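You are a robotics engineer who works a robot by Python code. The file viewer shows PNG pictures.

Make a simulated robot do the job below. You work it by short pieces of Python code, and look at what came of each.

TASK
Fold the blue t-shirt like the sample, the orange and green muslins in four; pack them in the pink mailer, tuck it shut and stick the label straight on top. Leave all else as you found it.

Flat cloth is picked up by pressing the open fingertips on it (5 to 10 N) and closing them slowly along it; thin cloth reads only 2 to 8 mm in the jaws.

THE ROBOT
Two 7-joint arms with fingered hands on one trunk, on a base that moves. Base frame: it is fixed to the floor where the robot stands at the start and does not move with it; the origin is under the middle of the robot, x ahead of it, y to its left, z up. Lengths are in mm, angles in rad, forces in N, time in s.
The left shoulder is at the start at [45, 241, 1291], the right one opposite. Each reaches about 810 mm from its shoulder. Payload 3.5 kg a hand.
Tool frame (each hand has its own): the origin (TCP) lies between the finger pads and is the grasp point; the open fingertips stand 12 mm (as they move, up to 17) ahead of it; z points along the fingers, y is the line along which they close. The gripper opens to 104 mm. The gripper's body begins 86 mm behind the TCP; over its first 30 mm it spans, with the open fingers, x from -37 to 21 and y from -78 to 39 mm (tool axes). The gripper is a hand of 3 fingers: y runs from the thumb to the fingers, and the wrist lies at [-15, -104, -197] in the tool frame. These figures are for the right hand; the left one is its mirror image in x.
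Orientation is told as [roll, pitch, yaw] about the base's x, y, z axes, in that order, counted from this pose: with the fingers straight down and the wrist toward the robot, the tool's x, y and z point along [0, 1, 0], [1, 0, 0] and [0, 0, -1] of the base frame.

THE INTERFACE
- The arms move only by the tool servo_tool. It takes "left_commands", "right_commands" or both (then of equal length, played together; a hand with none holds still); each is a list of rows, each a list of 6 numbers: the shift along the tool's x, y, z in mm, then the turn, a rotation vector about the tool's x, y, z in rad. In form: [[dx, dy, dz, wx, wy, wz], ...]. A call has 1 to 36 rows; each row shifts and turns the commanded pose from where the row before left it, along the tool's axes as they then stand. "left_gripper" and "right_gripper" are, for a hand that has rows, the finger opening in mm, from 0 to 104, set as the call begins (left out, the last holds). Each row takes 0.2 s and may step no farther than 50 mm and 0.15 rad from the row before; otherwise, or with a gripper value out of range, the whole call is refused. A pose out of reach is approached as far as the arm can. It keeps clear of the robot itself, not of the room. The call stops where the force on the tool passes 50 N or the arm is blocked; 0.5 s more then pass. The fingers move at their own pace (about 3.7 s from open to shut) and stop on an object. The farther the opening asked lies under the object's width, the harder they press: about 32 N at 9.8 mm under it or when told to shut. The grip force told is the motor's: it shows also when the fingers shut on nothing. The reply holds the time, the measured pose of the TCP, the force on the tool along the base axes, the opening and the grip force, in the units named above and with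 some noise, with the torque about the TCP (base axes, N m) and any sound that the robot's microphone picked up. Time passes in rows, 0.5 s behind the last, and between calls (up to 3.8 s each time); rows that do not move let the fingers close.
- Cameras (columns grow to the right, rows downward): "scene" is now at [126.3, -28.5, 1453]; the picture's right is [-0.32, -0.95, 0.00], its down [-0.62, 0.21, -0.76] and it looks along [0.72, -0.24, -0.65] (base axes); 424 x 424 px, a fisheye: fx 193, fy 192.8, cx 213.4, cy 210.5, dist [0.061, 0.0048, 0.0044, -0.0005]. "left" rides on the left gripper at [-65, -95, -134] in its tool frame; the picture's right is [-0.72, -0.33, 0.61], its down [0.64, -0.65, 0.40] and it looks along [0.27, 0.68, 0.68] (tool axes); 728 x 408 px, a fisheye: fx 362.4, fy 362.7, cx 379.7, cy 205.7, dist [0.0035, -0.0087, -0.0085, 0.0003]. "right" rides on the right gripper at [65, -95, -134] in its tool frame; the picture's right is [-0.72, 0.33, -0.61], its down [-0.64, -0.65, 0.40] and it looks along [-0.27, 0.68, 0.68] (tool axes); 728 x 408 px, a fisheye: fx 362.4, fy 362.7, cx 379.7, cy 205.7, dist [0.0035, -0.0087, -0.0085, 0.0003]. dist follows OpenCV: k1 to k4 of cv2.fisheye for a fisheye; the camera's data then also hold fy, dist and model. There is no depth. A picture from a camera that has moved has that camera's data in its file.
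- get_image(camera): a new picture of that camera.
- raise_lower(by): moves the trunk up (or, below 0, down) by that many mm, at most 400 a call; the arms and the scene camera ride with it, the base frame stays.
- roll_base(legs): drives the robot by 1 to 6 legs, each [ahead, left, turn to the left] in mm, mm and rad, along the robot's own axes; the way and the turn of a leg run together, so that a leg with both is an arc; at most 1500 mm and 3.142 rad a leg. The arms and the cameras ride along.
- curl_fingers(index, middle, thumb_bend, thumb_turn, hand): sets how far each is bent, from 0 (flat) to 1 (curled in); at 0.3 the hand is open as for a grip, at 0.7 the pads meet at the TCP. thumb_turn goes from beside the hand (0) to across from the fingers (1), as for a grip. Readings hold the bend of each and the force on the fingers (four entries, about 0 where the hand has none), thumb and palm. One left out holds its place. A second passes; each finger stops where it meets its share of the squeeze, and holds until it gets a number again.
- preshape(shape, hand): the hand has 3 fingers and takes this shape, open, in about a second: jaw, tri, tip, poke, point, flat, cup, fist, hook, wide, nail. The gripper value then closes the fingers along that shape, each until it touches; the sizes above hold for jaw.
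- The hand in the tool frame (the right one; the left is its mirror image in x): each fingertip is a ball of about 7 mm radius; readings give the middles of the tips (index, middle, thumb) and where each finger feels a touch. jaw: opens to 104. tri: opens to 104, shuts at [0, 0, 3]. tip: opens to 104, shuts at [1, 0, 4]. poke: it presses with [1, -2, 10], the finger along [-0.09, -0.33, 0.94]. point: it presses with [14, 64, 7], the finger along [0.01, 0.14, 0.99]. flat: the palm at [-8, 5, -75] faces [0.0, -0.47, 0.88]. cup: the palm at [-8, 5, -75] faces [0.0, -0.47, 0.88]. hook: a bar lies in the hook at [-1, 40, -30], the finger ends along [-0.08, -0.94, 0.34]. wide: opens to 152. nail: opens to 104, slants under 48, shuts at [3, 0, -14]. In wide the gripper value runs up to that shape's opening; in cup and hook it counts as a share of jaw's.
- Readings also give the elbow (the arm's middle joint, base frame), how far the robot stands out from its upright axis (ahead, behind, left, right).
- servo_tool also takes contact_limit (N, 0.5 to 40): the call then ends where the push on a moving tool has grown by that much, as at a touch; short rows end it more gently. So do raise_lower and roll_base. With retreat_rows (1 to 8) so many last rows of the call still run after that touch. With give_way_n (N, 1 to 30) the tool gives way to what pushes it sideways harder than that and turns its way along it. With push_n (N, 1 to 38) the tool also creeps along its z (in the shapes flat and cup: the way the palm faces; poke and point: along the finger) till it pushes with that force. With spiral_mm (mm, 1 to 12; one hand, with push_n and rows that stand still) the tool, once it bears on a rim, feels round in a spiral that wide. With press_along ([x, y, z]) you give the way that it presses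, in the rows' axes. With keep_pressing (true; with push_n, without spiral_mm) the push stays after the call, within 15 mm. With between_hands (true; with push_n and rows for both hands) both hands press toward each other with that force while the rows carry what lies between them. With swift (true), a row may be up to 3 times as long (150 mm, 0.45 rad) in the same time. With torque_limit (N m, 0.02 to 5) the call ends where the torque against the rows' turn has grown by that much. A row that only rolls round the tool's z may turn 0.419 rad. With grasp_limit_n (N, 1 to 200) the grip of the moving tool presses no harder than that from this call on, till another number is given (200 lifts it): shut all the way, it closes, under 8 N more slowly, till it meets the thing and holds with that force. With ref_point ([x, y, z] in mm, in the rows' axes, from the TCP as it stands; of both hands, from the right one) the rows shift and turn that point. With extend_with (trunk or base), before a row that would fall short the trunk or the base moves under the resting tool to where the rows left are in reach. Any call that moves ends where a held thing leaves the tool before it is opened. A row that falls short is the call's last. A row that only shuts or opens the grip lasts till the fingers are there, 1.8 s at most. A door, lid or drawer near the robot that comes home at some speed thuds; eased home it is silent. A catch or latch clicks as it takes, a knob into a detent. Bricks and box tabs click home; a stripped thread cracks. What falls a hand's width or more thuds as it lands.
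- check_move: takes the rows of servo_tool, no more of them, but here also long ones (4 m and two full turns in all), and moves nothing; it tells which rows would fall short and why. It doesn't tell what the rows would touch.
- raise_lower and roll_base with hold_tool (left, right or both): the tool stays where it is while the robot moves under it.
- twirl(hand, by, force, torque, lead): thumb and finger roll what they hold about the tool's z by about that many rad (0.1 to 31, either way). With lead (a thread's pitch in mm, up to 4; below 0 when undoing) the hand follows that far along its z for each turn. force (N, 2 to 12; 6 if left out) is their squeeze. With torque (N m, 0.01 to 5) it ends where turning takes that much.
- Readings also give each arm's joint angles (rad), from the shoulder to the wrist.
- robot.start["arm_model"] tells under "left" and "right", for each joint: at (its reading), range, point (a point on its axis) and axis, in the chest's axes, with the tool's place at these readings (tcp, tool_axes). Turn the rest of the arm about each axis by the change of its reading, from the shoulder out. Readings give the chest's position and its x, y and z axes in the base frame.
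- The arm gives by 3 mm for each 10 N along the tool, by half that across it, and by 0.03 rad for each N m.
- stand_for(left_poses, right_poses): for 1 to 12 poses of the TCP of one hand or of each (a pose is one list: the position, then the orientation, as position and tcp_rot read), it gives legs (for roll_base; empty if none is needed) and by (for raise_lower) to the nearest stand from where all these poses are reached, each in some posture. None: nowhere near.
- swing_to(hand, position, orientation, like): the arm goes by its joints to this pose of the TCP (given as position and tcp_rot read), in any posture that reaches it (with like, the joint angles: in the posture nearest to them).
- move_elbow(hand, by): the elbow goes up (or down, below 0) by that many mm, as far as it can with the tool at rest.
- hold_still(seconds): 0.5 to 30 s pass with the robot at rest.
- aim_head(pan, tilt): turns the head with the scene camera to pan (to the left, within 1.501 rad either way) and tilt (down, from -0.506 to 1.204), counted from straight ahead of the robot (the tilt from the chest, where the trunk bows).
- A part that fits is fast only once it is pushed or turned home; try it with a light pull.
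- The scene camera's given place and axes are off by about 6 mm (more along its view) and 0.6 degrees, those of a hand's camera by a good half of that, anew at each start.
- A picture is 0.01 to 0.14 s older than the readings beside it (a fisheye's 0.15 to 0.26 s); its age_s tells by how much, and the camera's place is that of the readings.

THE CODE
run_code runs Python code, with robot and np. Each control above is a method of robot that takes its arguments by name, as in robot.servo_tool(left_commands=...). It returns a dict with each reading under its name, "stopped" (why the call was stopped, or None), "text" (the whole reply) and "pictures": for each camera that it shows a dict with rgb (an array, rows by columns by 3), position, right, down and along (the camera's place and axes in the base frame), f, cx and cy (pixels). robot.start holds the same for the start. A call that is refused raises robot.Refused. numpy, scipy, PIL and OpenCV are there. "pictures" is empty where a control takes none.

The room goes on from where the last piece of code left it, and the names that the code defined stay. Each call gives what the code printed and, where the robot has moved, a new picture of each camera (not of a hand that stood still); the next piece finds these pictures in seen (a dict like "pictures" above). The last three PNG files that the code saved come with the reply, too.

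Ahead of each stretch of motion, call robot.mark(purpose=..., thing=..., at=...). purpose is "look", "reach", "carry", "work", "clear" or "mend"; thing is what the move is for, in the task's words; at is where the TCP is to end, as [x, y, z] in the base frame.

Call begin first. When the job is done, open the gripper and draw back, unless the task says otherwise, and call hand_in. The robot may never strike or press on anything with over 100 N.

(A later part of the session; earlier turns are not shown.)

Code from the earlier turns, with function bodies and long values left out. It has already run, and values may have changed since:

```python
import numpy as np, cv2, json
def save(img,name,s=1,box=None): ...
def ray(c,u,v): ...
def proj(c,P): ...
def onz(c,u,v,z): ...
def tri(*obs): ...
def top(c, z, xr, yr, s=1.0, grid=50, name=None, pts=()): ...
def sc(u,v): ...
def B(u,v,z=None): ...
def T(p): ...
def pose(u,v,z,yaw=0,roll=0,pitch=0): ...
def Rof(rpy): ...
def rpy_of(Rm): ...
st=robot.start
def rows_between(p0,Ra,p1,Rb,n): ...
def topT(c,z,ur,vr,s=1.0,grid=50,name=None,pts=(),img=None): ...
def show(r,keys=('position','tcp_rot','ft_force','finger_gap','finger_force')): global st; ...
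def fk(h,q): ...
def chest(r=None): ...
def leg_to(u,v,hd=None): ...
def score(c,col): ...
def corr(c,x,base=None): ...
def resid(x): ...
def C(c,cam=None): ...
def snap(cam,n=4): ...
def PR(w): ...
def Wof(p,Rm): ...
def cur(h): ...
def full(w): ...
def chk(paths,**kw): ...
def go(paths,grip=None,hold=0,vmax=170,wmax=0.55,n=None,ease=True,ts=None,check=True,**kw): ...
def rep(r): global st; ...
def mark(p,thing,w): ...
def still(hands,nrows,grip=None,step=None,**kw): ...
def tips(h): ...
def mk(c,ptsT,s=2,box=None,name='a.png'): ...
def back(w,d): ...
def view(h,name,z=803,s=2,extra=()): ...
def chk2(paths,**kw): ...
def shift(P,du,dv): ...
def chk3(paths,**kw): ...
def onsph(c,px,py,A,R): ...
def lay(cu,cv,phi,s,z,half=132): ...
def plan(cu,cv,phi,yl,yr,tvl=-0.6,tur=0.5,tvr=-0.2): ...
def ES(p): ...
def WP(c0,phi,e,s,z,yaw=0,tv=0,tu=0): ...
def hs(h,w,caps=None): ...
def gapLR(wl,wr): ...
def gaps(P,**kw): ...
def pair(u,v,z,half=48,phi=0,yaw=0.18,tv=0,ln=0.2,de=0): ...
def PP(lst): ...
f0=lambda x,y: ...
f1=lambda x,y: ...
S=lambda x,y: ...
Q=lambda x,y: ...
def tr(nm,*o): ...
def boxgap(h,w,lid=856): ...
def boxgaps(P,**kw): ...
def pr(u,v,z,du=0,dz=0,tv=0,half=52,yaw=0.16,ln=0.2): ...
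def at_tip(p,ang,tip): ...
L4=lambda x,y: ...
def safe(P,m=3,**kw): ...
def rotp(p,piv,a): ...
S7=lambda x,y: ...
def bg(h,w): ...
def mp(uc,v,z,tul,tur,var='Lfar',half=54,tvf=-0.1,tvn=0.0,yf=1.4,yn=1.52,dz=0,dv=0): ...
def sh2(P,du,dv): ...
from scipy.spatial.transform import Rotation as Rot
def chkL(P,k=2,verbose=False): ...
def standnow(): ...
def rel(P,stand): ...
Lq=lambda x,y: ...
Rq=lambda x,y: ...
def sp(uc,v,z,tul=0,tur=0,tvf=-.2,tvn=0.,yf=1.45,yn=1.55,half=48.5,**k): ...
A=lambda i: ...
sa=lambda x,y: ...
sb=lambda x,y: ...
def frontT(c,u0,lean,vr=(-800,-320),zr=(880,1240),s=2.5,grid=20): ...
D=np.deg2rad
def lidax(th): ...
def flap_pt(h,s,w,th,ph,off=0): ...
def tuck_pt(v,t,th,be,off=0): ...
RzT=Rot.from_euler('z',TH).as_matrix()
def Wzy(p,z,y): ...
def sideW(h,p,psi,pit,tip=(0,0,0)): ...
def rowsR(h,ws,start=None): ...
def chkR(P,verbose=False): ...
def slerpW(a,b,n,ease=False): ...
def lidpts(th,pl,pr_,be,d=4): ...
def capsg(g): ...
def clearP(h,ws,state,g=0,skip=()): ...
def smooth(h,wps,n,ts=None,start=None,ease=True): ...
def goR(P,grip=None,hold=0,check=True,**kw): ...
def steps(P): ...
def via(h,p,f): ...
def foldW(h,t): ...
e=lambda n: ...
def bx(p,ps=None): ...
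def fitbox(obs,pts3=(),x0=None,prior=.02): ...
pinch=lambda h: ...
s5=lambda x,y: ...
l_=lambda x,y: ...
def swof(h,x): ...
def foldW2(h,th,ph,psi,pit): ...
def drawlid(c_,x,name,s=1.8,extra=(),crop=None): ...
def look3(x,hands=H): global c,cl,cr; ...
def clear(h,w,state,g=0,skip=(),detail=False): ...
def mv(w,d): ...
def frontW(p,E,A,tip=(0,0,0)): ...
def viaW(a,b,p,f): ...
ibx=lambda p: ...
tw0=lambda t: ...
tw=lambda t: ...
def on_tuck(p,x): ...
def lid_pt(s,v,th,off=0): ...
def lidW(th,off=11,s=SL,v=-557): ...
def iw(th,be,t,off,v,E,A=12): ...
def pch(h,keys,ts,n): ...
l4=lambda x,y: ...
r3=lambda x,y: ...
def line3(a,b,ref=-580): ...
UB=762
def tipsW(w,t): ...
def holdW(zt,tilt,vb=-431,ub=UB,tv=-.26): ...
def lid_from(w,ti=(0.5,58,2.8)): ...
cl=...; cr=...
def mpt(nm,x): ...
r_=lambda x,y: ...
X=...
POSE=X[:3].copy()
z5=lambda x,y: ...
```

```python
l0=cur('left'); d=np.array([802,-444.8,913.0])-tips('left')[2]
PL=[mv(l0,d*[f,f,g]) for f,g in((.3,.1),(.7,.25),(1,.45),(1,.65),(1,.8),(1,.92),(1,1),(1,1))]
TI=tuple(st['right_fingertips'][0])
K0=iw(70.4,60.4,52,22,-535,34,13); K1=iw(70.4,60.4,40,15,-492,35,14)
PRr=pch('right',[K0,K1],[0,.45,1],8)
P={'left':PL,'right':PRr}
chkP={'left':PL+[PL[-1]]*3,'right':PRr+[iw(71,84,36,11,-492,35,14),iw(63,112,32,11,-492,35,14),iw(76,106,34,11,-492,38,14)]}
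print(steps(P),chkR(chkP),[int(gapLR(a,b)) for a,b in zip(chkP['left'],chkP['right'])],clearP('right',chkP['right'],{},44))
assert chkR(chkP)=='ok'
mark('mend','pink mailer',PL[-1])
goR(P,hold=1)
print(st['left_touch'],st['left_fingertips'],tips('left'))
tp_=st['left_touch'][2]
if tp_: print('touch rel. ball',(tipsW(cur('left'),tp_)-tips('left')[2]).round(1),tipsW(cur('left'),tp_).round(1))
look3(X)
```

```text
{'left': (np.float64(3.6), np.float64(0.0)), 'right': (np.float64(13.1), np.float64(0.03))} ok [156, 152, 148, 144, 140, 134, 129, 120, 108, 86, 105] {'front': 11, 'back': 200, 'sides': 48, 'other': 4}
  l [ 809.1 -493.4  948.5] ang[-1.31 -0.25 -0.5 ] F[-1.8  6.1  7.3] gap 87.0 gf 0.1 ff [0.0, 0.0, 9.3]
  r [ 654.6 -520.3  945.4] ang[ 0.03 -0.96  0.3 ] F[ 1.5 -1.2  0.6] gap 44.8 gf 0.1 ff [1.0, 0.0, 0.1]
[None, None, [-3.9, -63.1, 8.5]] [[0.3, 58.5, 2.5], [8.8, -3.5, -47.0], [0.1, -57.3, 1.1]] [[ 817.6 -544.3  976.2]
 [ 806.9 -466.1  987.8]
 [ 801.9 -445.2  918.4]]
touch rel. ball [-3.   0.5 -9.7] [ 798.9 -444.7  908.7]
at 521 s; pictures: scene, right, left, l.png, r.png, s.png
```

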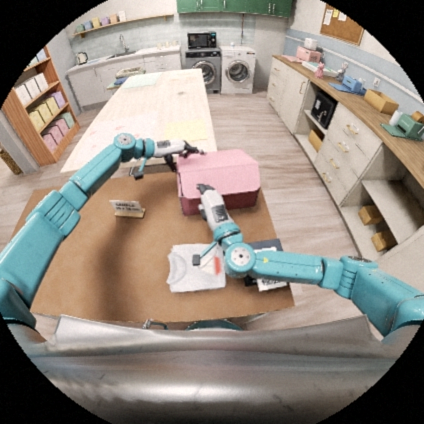

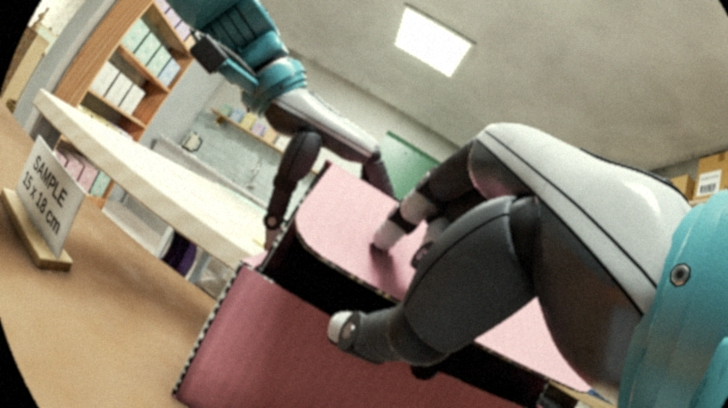

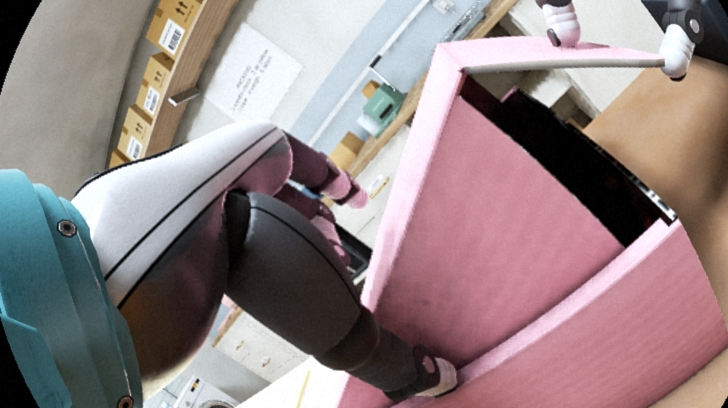

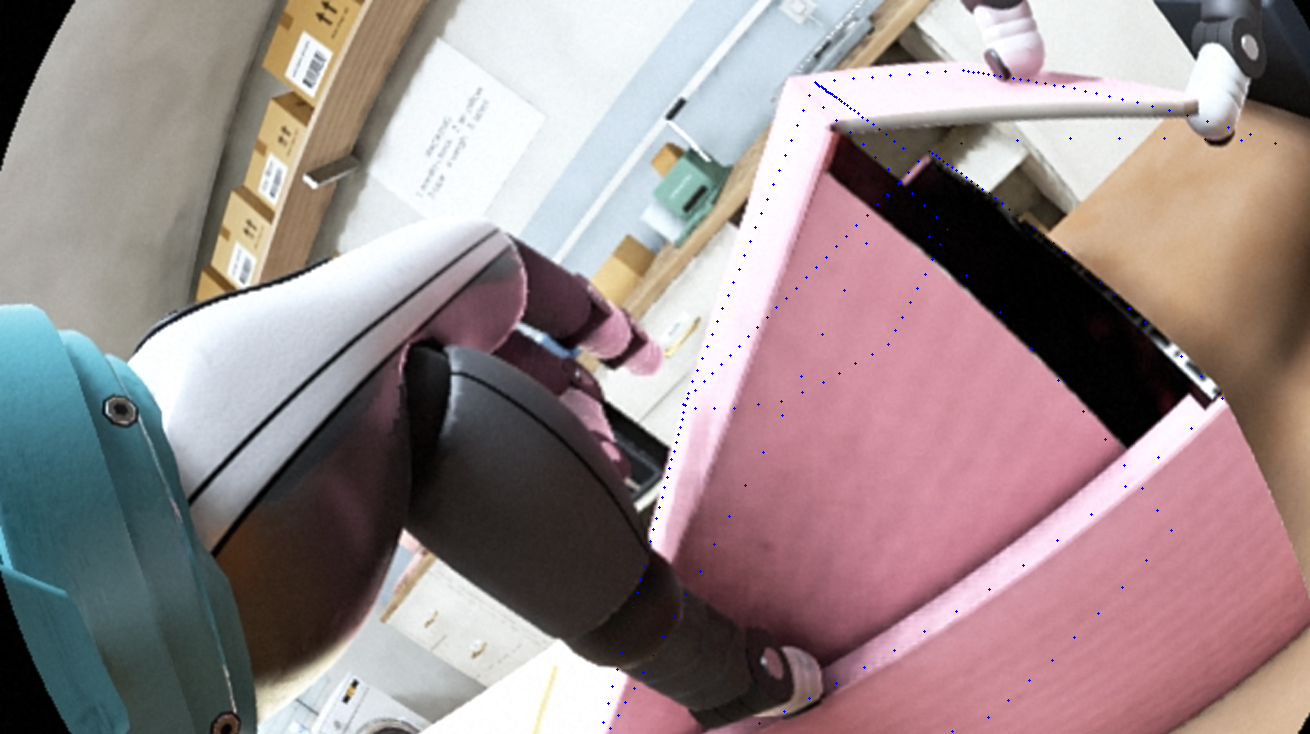

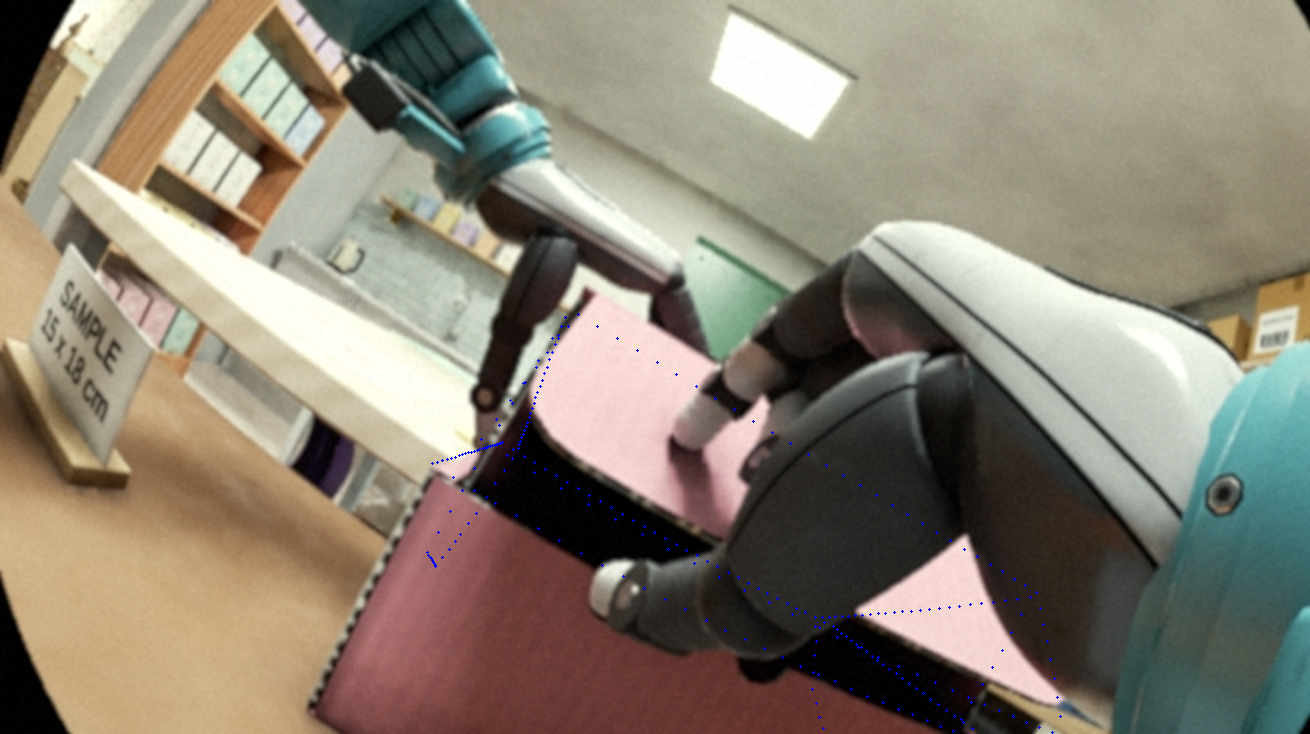

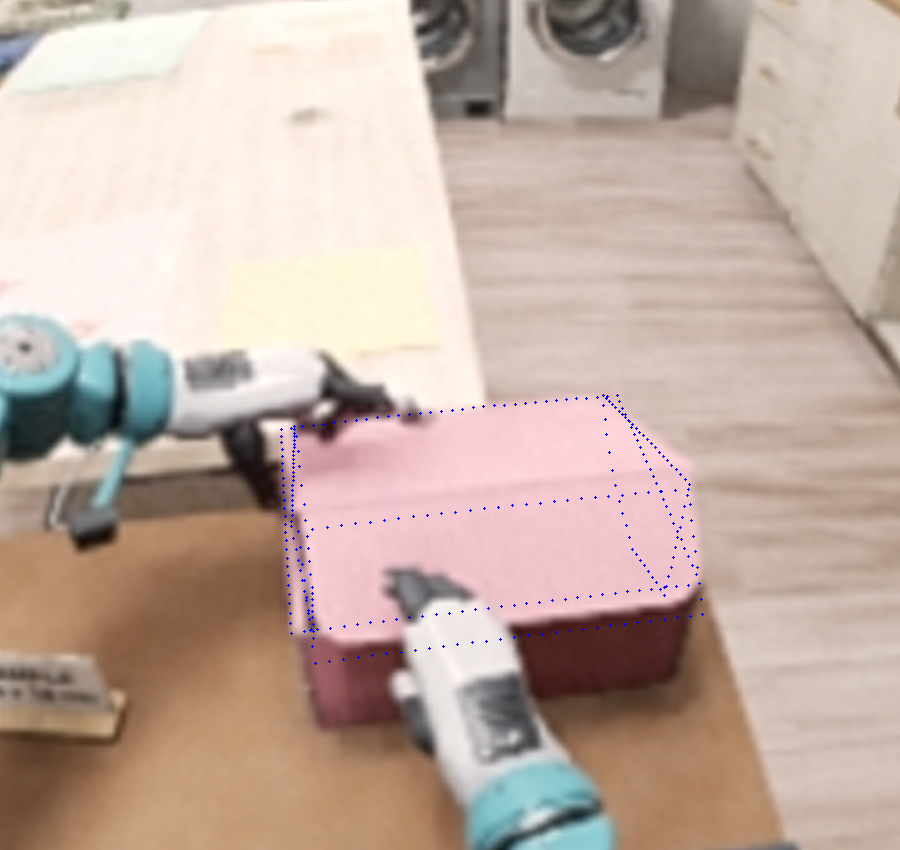

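```python
X=fitbox([('BL',s5(316,727)),('BR',s5(670,682)),('TR',s5(693,467)),('KL',s5(327,638)),('KR',s5(683,597)),('TL',l_(835,127)),('TR',l_(790,78)),('KL',l_(1185,108)),('UL',l_(1228,400)),('TL',r_(590,288)),('KL',r_(540,420)),('UL',r_(432,474)),('BL',r_(310,712))],[],[*POSE,*D([66,90,90,68])])
POSE=X[:3].copy(); t0,o0,v0=on_tuck(tips('right')[0],X); th0,be0=np.rad2deg(X[3]),np.rad2deg(X[6]); print(t0,o0,v0)
TI=tuple(st['right_fingertips'][0])
keys=[iw(th0-.5,88,t0-2,o0,v0,35,14),iw(th0-2,102,t0-4,o0-1,v0,35,14),iw(th0-2,116,t0-6,o0-2,v0,35,14)]
P={'right':pch('right',keys,[0,.4,.7,1],9)}; print(steps(P),np.round(keys,1)[:,:3].tolist(),clearP('right',P['right'],{},44))
assert 62<th0<68 and 35<t0<60
mark('work','pink mailer',keys[-1])
goR(P)
print(st['left_touch'],st['right_touch'],tips('left')[2],tips('right')[0])
X=np.r_[POSE,D([th0-2,90,90,114])]; look3(X)
```

```text
du,dv [ 55.5 -17.1] yaw,th,pl,pr,be [ 4.4 67.2 90.  90.  65.2]
[ 0.1  1.9  1.9 -0.6  1.   0.5 -0.8 -1.3  4.3 -3.9  0.6 -0.9  0.4 -0.   2.2  1.3 -1.3 -0.8 -1.  -0.  -1.9 -1.9  1.1 -1.7  0.7 -1.4]
50.06054967654117 11.290263980270037 -490.78256707995456
{'right': (np.float64(6.1), np.float64(0.007))} [[669.0, -519.6, 933.9], [681.7, -518.6, 934.9], [693.5, -517.7, 933.3]] {'front': 12, 'back': 193, 'sides': 48, 'other': 18}
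  l [ 809.3 -494.3  948.2] ang[-1.32 -0.25 -0.5 ] F[0.7 3.6 6.8] gap 85.5 gf 0.1 ff [0.0, 0.0, 6.3]
  r [ 692.9 -518.9  933.5] ang[ 0.04 -0.95  0.31] F[-2.  -2.9  0.6] gap 44.8 gf 0.1 ff [4.2, 0.0, 0.0]
[None, None, [-3.9, -61.1, 7.9]] [[-4.7, 32.3, 11.3], None, None] [ 803.  -447.5  919.1] [ 712.8 -516.7  955.4]
at 526 s; pictures: scene, right, l.png, r.png, s.png
```

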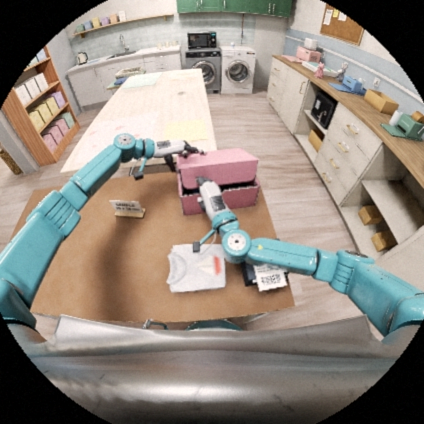

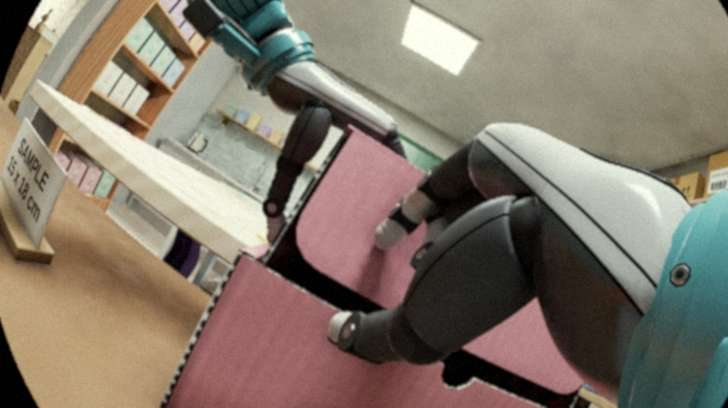

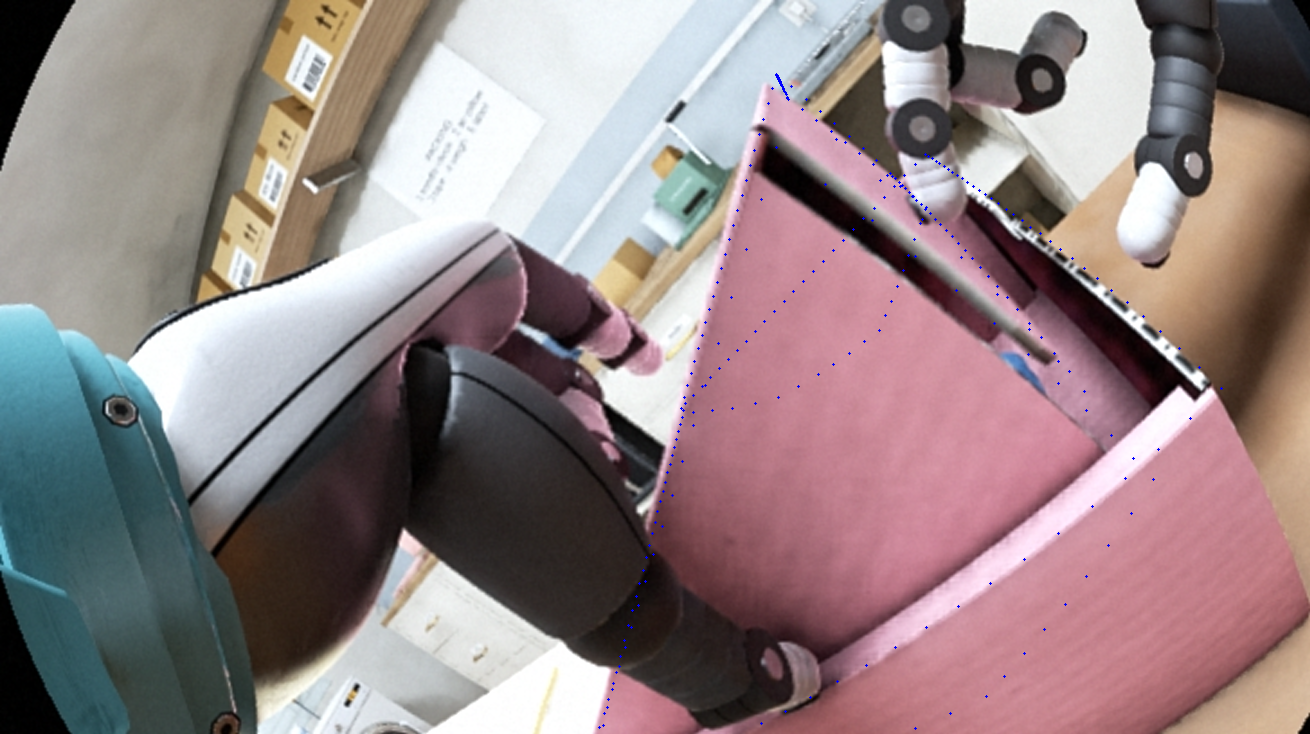

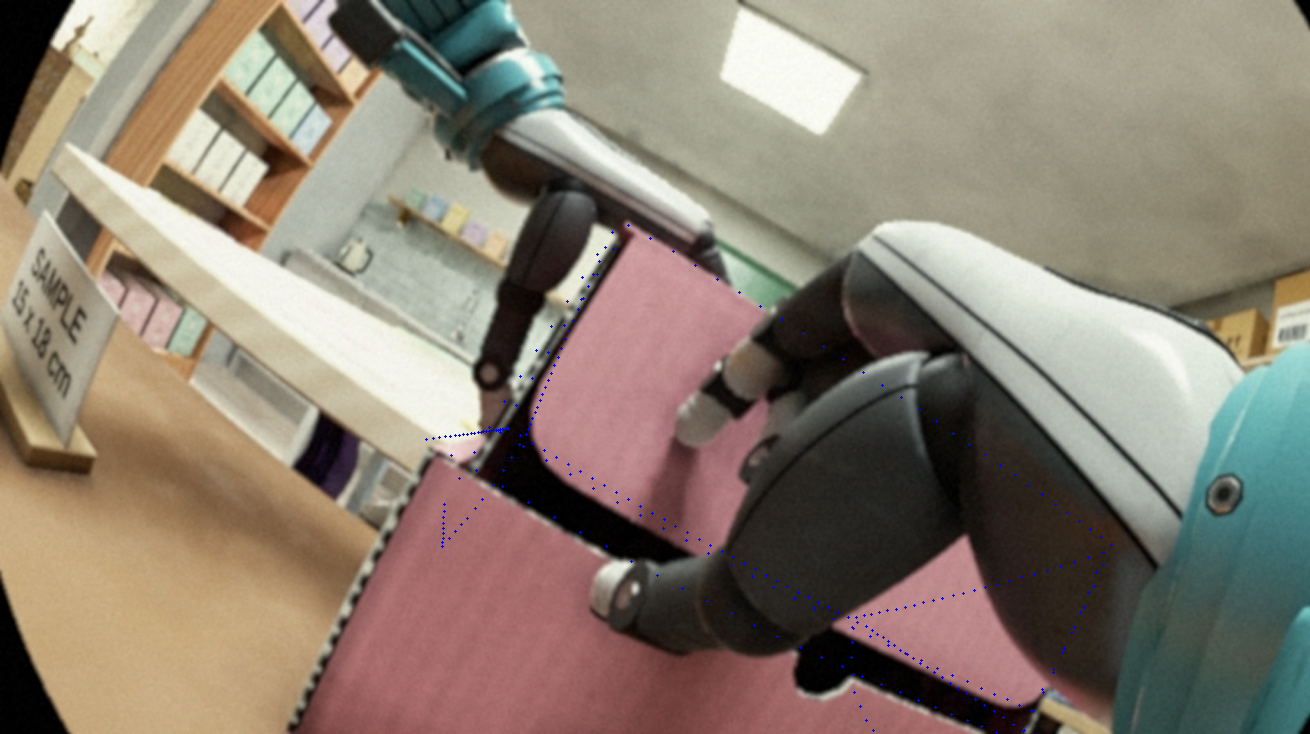

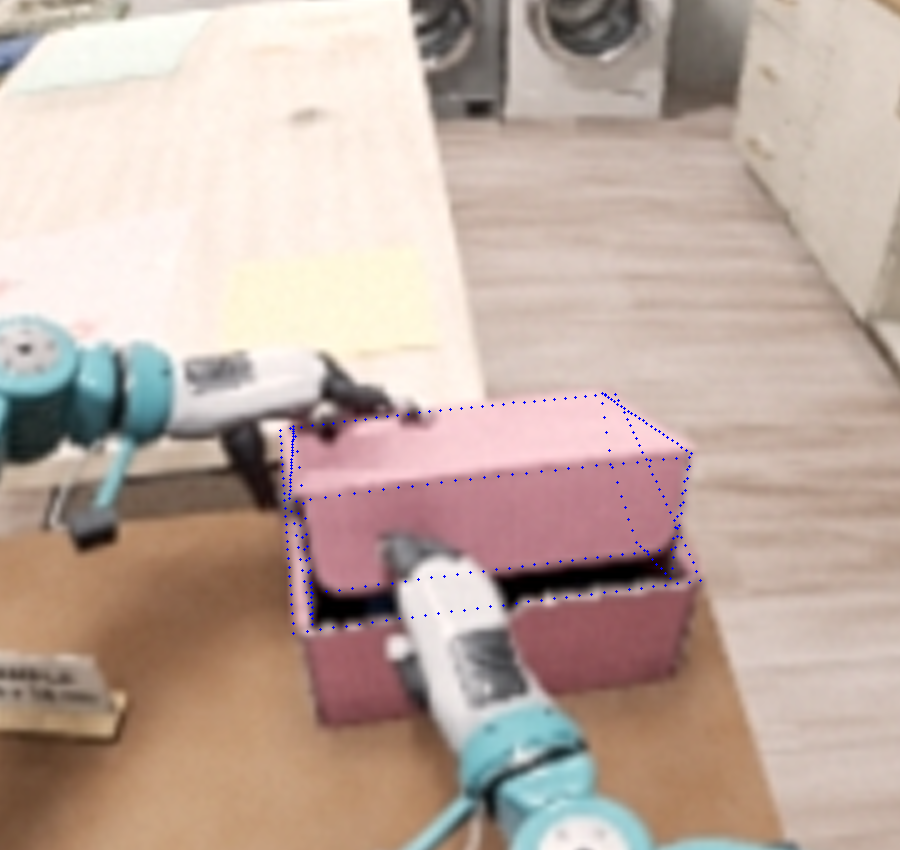

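```python
POSE=POSE+[1.5,0,0]
l0=cur('left'); p0,R0=PR(l0); pt=np.array(B(*tips('left')[2])); ax=RzT@Rot.from_euler('z',POSE[2]).apply([1,0,0])
def rollL(a,dz=0):
    Rr=Rot.from_rotvec(ax*a).as_matrix(); return Wof(pt+Rr@(p0-pt)+[0,0,dz],Rr@R0)
angs=np.linspace(0,.33,11)[1:]; PL=[rollL(a,-1.2*min(1,i/2+.5)) for i,a in enumerate(angs)]
ths=[max(65.3,lid_from(w,st['left_fingertips'][0])[0]) for w in PL]; print(np.round(ths,1))
t0,o0,v0=on_tuck(tips('right')[0],np.r_[POSE,D([65.3,90,90,113])]); print(t0,o0)
PRr=[iw(th,np.interp(th,[65.3,71,78],[113,114,109]),np.interp(th,[65.3,78],[t0,31]),o0,v0,35.5,14) for th in ths]
off=cur('right')-iw(65.3,113,t0,o0,v0,35.5,14); print(off.round(2))
P={'left':PL,'right':PRr}; print(steps(P),chkR(P),clearP('right',PRr,{},44),[int(gapLR(a,b)) for a,b in zip(PL,PRr)],np.round(PRr,1)[:,:3].tolist())
assert 74<ths[-1]<81 and clearP('right',PRr,{},44)['front']>=2
mark('work','pink mailer',PL[-1])
goR(P,contact_limit=15)
print(st['left_touch'],st['right_touch'],tips('left'),tips('right')[0])
X=np.r_[POSE,D([ths[-1],90,90,108])]; look3(X)
```

```text
[65.3 65.3 65.5 66.5 67.7 68.8 70.  71.3 72.6 73.9]
51.493871007029746 25.746052816117256
[14.89 27.66  6.64 -1.13 -0.54  0.2 ]
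{'left': (np.float64(1.4), np.float64(1.15)), 'right': (np.float64(32.1), np.float64(1.145))} ok {'front': 16, 'back': 210, 'sides': 75, 'other': -7} [112, 111, 111, 111, 112, 112, 113, 114, 115, 117] [[678.0, -546.5, 926.9], [678.0, -546.5, 926.9], [677.9, -546.5, 926.5], [677.5, -546.6, 924.1], [677.0, -546.6, 921.6], [676.5, -546.6, 918.9], [676.0, -546.7, 916.2], [675.3, -546.7, 913.5], [674.0, -546.8, 910.9], [672.6, -546.9, 908.3]]
Traceback (most recent call last):
  File "code212", line 11, in <module>
    assert 74<ths[-1]<81 and clearP('right',PRr,{},44)['front']>=2
           ^^^^^^^^^^^^^^^^^^^^^^^^^^^^^^^^^^^^^^^^^^^^^^^^^^^^^^^
AssertionError
at 528 s; pictures: scene
```

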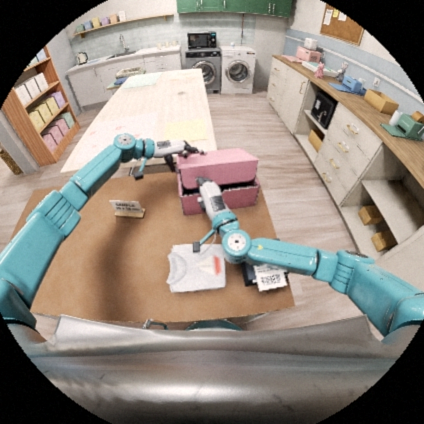

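```python
R0=np.array([[0,1,0],[1,0,0],[0,0,-1.]])
print(cur('left').round(2),cur('right').round(2),tips('left')[2],tips('right')[0])
assert np.allclose(cur('right')[3:],[.04,-.95,.31],atol=.02) and np.allclose(cur('left')[3:],[-1.32,-.25,-.5],atol=.02) and np.allclose(tips('right')[0],[712.8,-516.7,955.4],atol=1)
l0=cur('left'); pA,RA=PR(l0); ptA=np.array(B(*tips('left')[2]))
def rollL(a,dz=0):
    Rr=Rot.from_rotvec(ax*a).as_matrix(); return Wof(ptA+Rr@(pA-ptA)+[0,0,dz],Rr@RA)
angs=np.linspace(0,.35,11)[1:]; PL=[rollL(a,-1.2*min(1,i/2+.5)) for i,a in enumerate(angs)]
ths=[max(65.3,lid_from(w,st['left_fingertips'][0])[0]) for w in PL]; print(np.round(ths,1))
t0,o0,v0=on_tuck(tips('right')[0],np.r_[POSE,D([65.3,90,90,113])]); print(t0,o0)
PRr=[iw(th,np.interp(th,[65.3,71,78],[113,115,110]),np.interp(th,[65.3,78],[t0,31]),o0-.5,v0,35.5,14) for th in ths]
off=cur('right')-iw(65.3,113,t0,o0,v0,35.5,14); print(off.round(2))
P={'left':PL,'right':PRr}; sp_=steps(P); print(sp_,chkR(P),clearP('right',PRr,{},44),[int(gapLR(a,b)) for a,b in zip(PL,PRr)],np.round(PRr,1)[:,:3].tolist())
assert 74<ths[-1]<81 and clearP('right',PRr,{},44)['front']>=2 and sp_['right'][0]<8 and sp_['left'][1]<.06
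mark('work','pink mailer',PL[-1])
goR(P,contact_limit=15)
print(st['left_touch'],st['right_touch'],tips('left'),tips('right')[0])
X=np.r_[POSE,D([ths[-1],90,90,108])]; look3(X)
```

```text
[ 809.3  -494.27  948.2    -1.32   -0.25   -0.5 ] [ 692.91 -518.85  933.5     0.04   -0.95    0.31] [ 803.  -447.5  919.1] [ 712.8 -516.7  955.4]
[65.3 65.7 67.5 69.2 71.1 73.1 75.1 77.2 79.3 81.5]
43.602284167534684 9.292556512174249
[ 0.29  0.16 -0.76 -0.   -0.01  0.  ]
{'left': (np.float64(2.5), np.float64(0.035)), 'right': (np.float64(8.0), np.float64(0.01))} ok {'front': -6, 'back': 194, 'sides': 45, 'other': -21} [87, 87, 88, 88, 90, 92, 94, 97, 100, 102] [[693.1, -519.0, 934.2], [692.9, -519.0, 933.1], [692.2, -519.0, 928.8], [691.4, -519.1, 924.2], [690.6, -519.2, 919.5], [688.6, -519.3, 914.6], [686.7, -519.5, 909.5], [685.0, -519.6, 904.2], [684.2, -519.7, 897.3], [684.1, -519.7, 889.3]]
Traceback (most recent call last):
  File "code213", line 13, in <module>
    assert 74<ths[-1]<81 and clearP('right',PRr,{},44)['front']>=2 and sp_['right'][0]<8 and sp_['left'][1]<.06
           ^^^^^^^^^^^^^^^^^^^^^^^^^^^^^^^^^^^^^^^^^^^^^^^^^^^^^^^^^^^^^^^^^^^^^^^^^^^^^^^^^^^^^^^^^^^^^^^^^^^^
AssertionError
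at 530 s; pictures: scene
```

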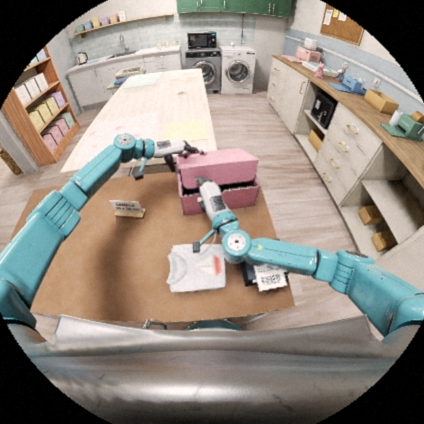

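```python
angs=np.linspace(0,.265,9)[1:]; PL=[rollL(a,-1.2*min(1,i/2+.5)) for i,a in enumerate(angs)]
ths=[max(65.3,lid_from(w,st['left_fingertips'][0])[0]) for w in PL]; print(np.round(ths,1))
PRr=[iw(th,np.interp(th,[65.3,71,77],[115,117,112]),np.interp(th,[65.3,77],[t0,29]),o0-.5,v0,35.5+7.5*(i+1)/8,14) for i,th in enumerate(ths)]
P={'left':PL,'right':PRr}; sp_=steps(P); cc_=clearP('right',PRr,{},44); print(sp_,cc_,np.round(PRr,1)[:,:3].tolist())
assert 74<ths[-1]<79 and cc_['front']>=2 and cc_['other']>=5 and sp_['right'][0]<9 and sp_['left'][1]<.06
mark('work','pink mailer',PL[-1])
goR(P,contact_limit=15)
print(st['left_touch'],st['right_touch'],tips('left'),tips('right')[0])
X=np.r_[POSE,D([ths[-1],90,90,108])]; look3(X)
```

```text
[65.3 65.6 67.2 68.9 70.6 72.4 74.3 76.3]
{'left': (np.float64(2.4), np.float64(0.033)), 'right': (np.float64(4.7), np.float64(0.026))} {'front': 13, 'back': 193, 'sides': 49, 'other': 23} [[694.3, -518.9, 934.3], [693.8, -518.9, 934.0], [692.7, -519.0, 930.7], [691.6, -519.1, 927.3], [690.4, -519.2, 923.7], [688.2, -519.4, 920.0], [685.8, -519.5, 916.1], [683.5, -519.7, 912.0]]
  l [ 810.5 -501.7  935.5] ang[-1.37 -0.21 -0.26] F[-0.2  2.5  7.1] gap 84.7 gf 0.1 ff [3.7, 0.0, 3.5]
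  r [ 683.5 -518.9  910.7] ang[ 0.06 -0.8   0.3 ] F[-0.4 -1.9 -0.7] gap 42.2 gf 0.0 ff [2.3, 0.1, 0.0]
[[-1.6, 56.2, 6.2], None, [-5.6, -60.4, 7.9]] [[-5.5, 30.5, 11.2], None, None] [[ 819.4 -557.8  949.8]
 [ 808.9 -484.9  980.3]
 [ 799.9 -449.2  918.3]] [ 706.  -516.   928.8]
at 535 s; pictures: scene, right, left, l.png, r.png, s.png
```

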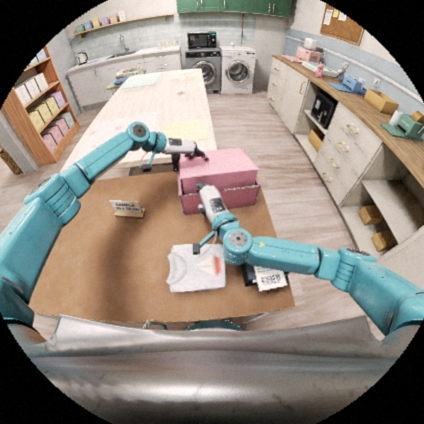

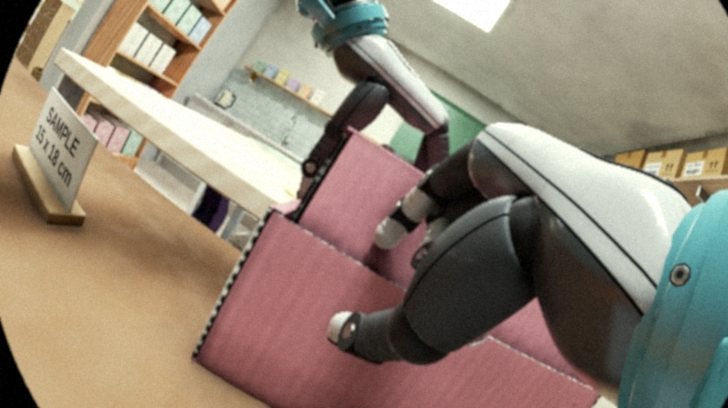

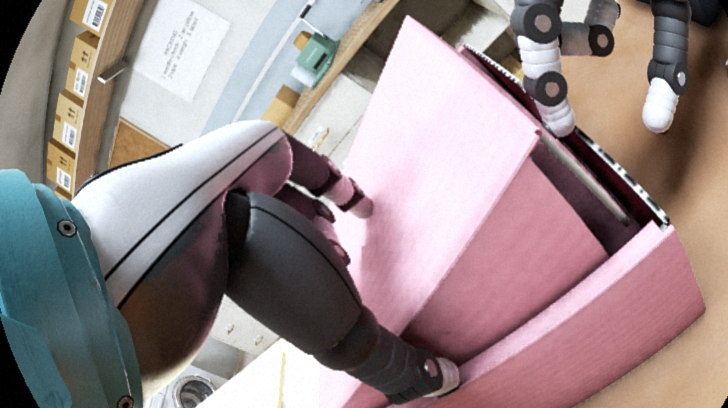

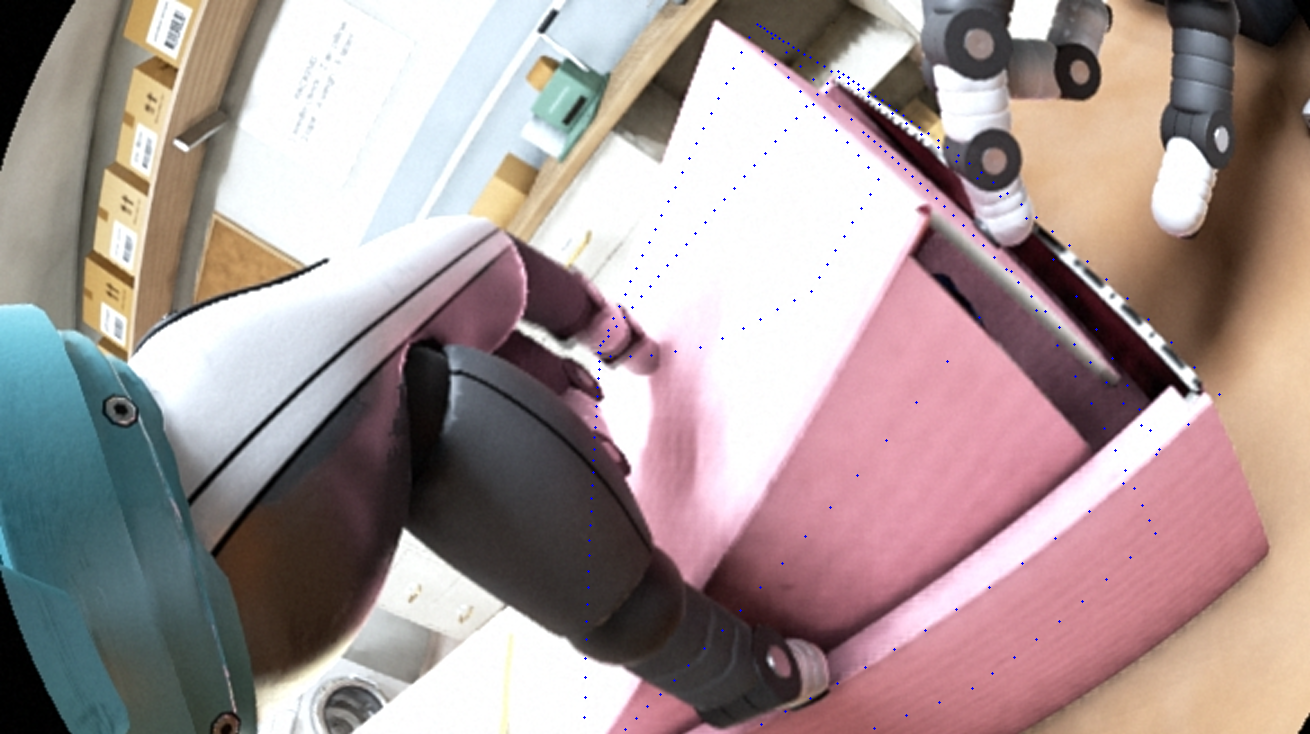

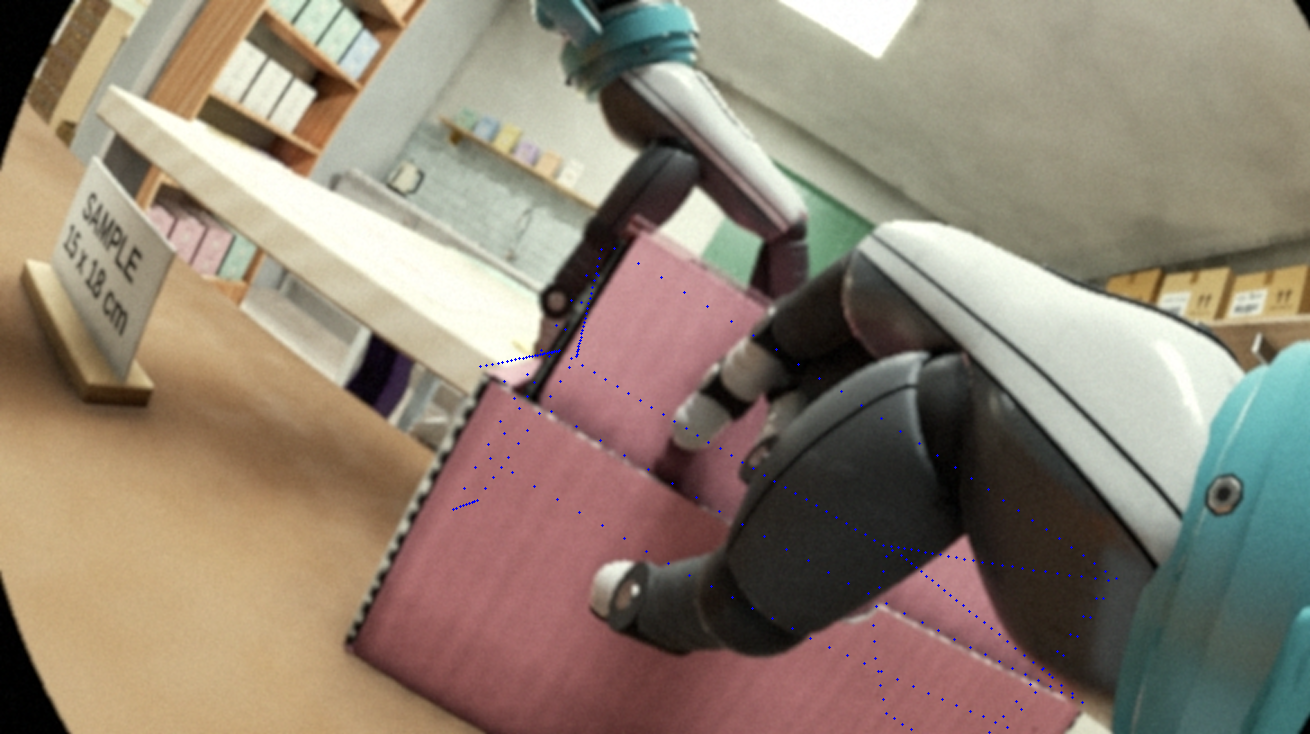

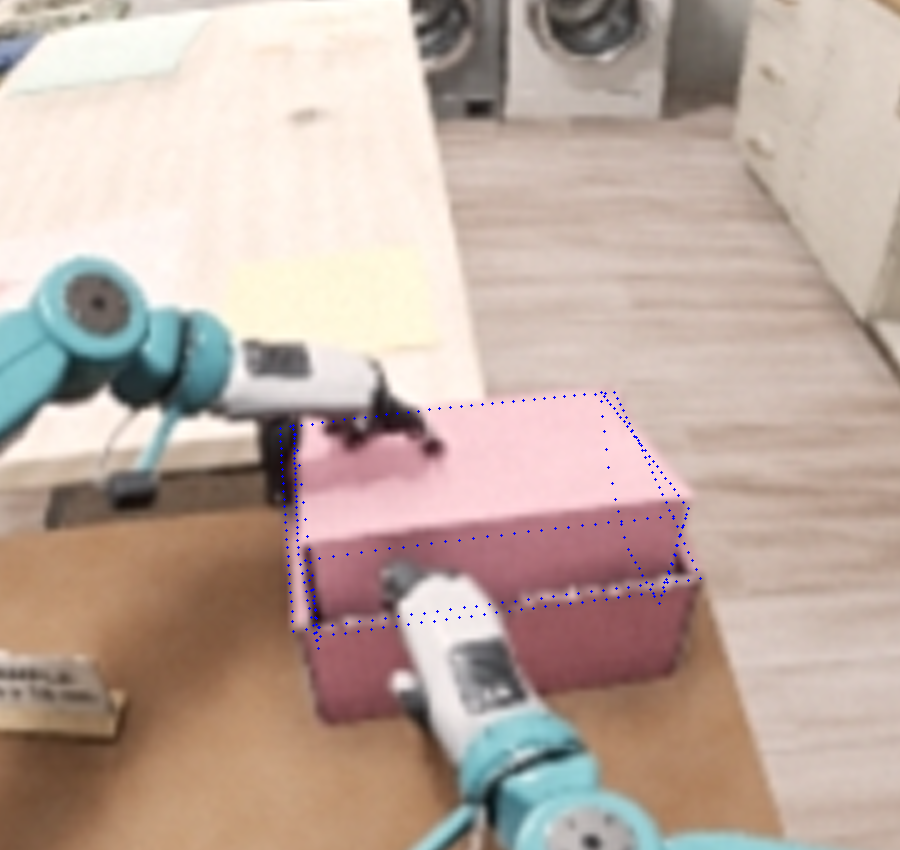

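```python
TI=tuple(st['right_fingertips'][0])
def topW(th,off,s=193,v=-535,E=50): return frontW(bx(lid_pt(s,v,D(th),off)),D(E),D(12),TI)
r0=cur('right')
keys=[mv(r0,(-15,-2,7)),frontW(bx([646,-512,982]),D(47),D(13),TI),topW(73.5,20,s=201,v=-530),topW(74.5,10.5)]
PRr=smooth('right',keys,11); S6=lidpts(D(73.5),D(90),D(90),D(101))
print([{k_:int(v) for k_,v in clear('right',w,S6,44).items() if v<10} for w in PRr])
fin=topW(90,9); print(clear('right',fin,{},44),[int(gapLR(cur('left'),w)) for w in PRr+[fin]],chkR({'right':PRr+[fin]}),steps({'right':PRr}))
mark('work','pink mailer',fin)
goR({'right':PRr})
print(st['right_touch'],st['left_touch'],tips('right')[0])
X=np.r_[POSE,D([74.5,90,90,101])]; look3(X)
```

```text
[{'tuck': 1}, {'tuck': 9}, {}, {}, {}, {}, {}, {}, {}, {'lid': 5, 'tuck': 8}, {'lid': 0, 'tuck': 5}]
{'front': np.float64(10.172063941848279), 'back': np.float64(183.6461302077101), 'sides': np.float64(89.41548320406496), 'other': np.float64(43.9822551098589)} [101, 107, 111, 113, 109, 100, 89, 79, 74, 73, 73, 92] ok {'right': (np.float64(16.7), np.float64(0.027))}
  l [ 810.7 -502.4  934.9] ang[-1.38 -0.21 -0.25] F[0.3 1.2 7.5] gap 83.6 gf 0.0 ff [3.1, 0.0, 5.8]
  r [ 708.  -561.2  959.8] ang[ 0.06 -0.69  0.26] F[ 2.  -1.2 -0.3] gap 45.2 gf 0.1 ff [0.0, 0.0, 0.0]
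[[-5.5, 30.5, 11.2], None, None] [[-3.2, 48.5, 9.3], None, [-4.8, -60.0, 6.5]] [ 733.  -558.4  974.7]
at 543 s; pictures: scene, right, l.png, r.png, s.png
```

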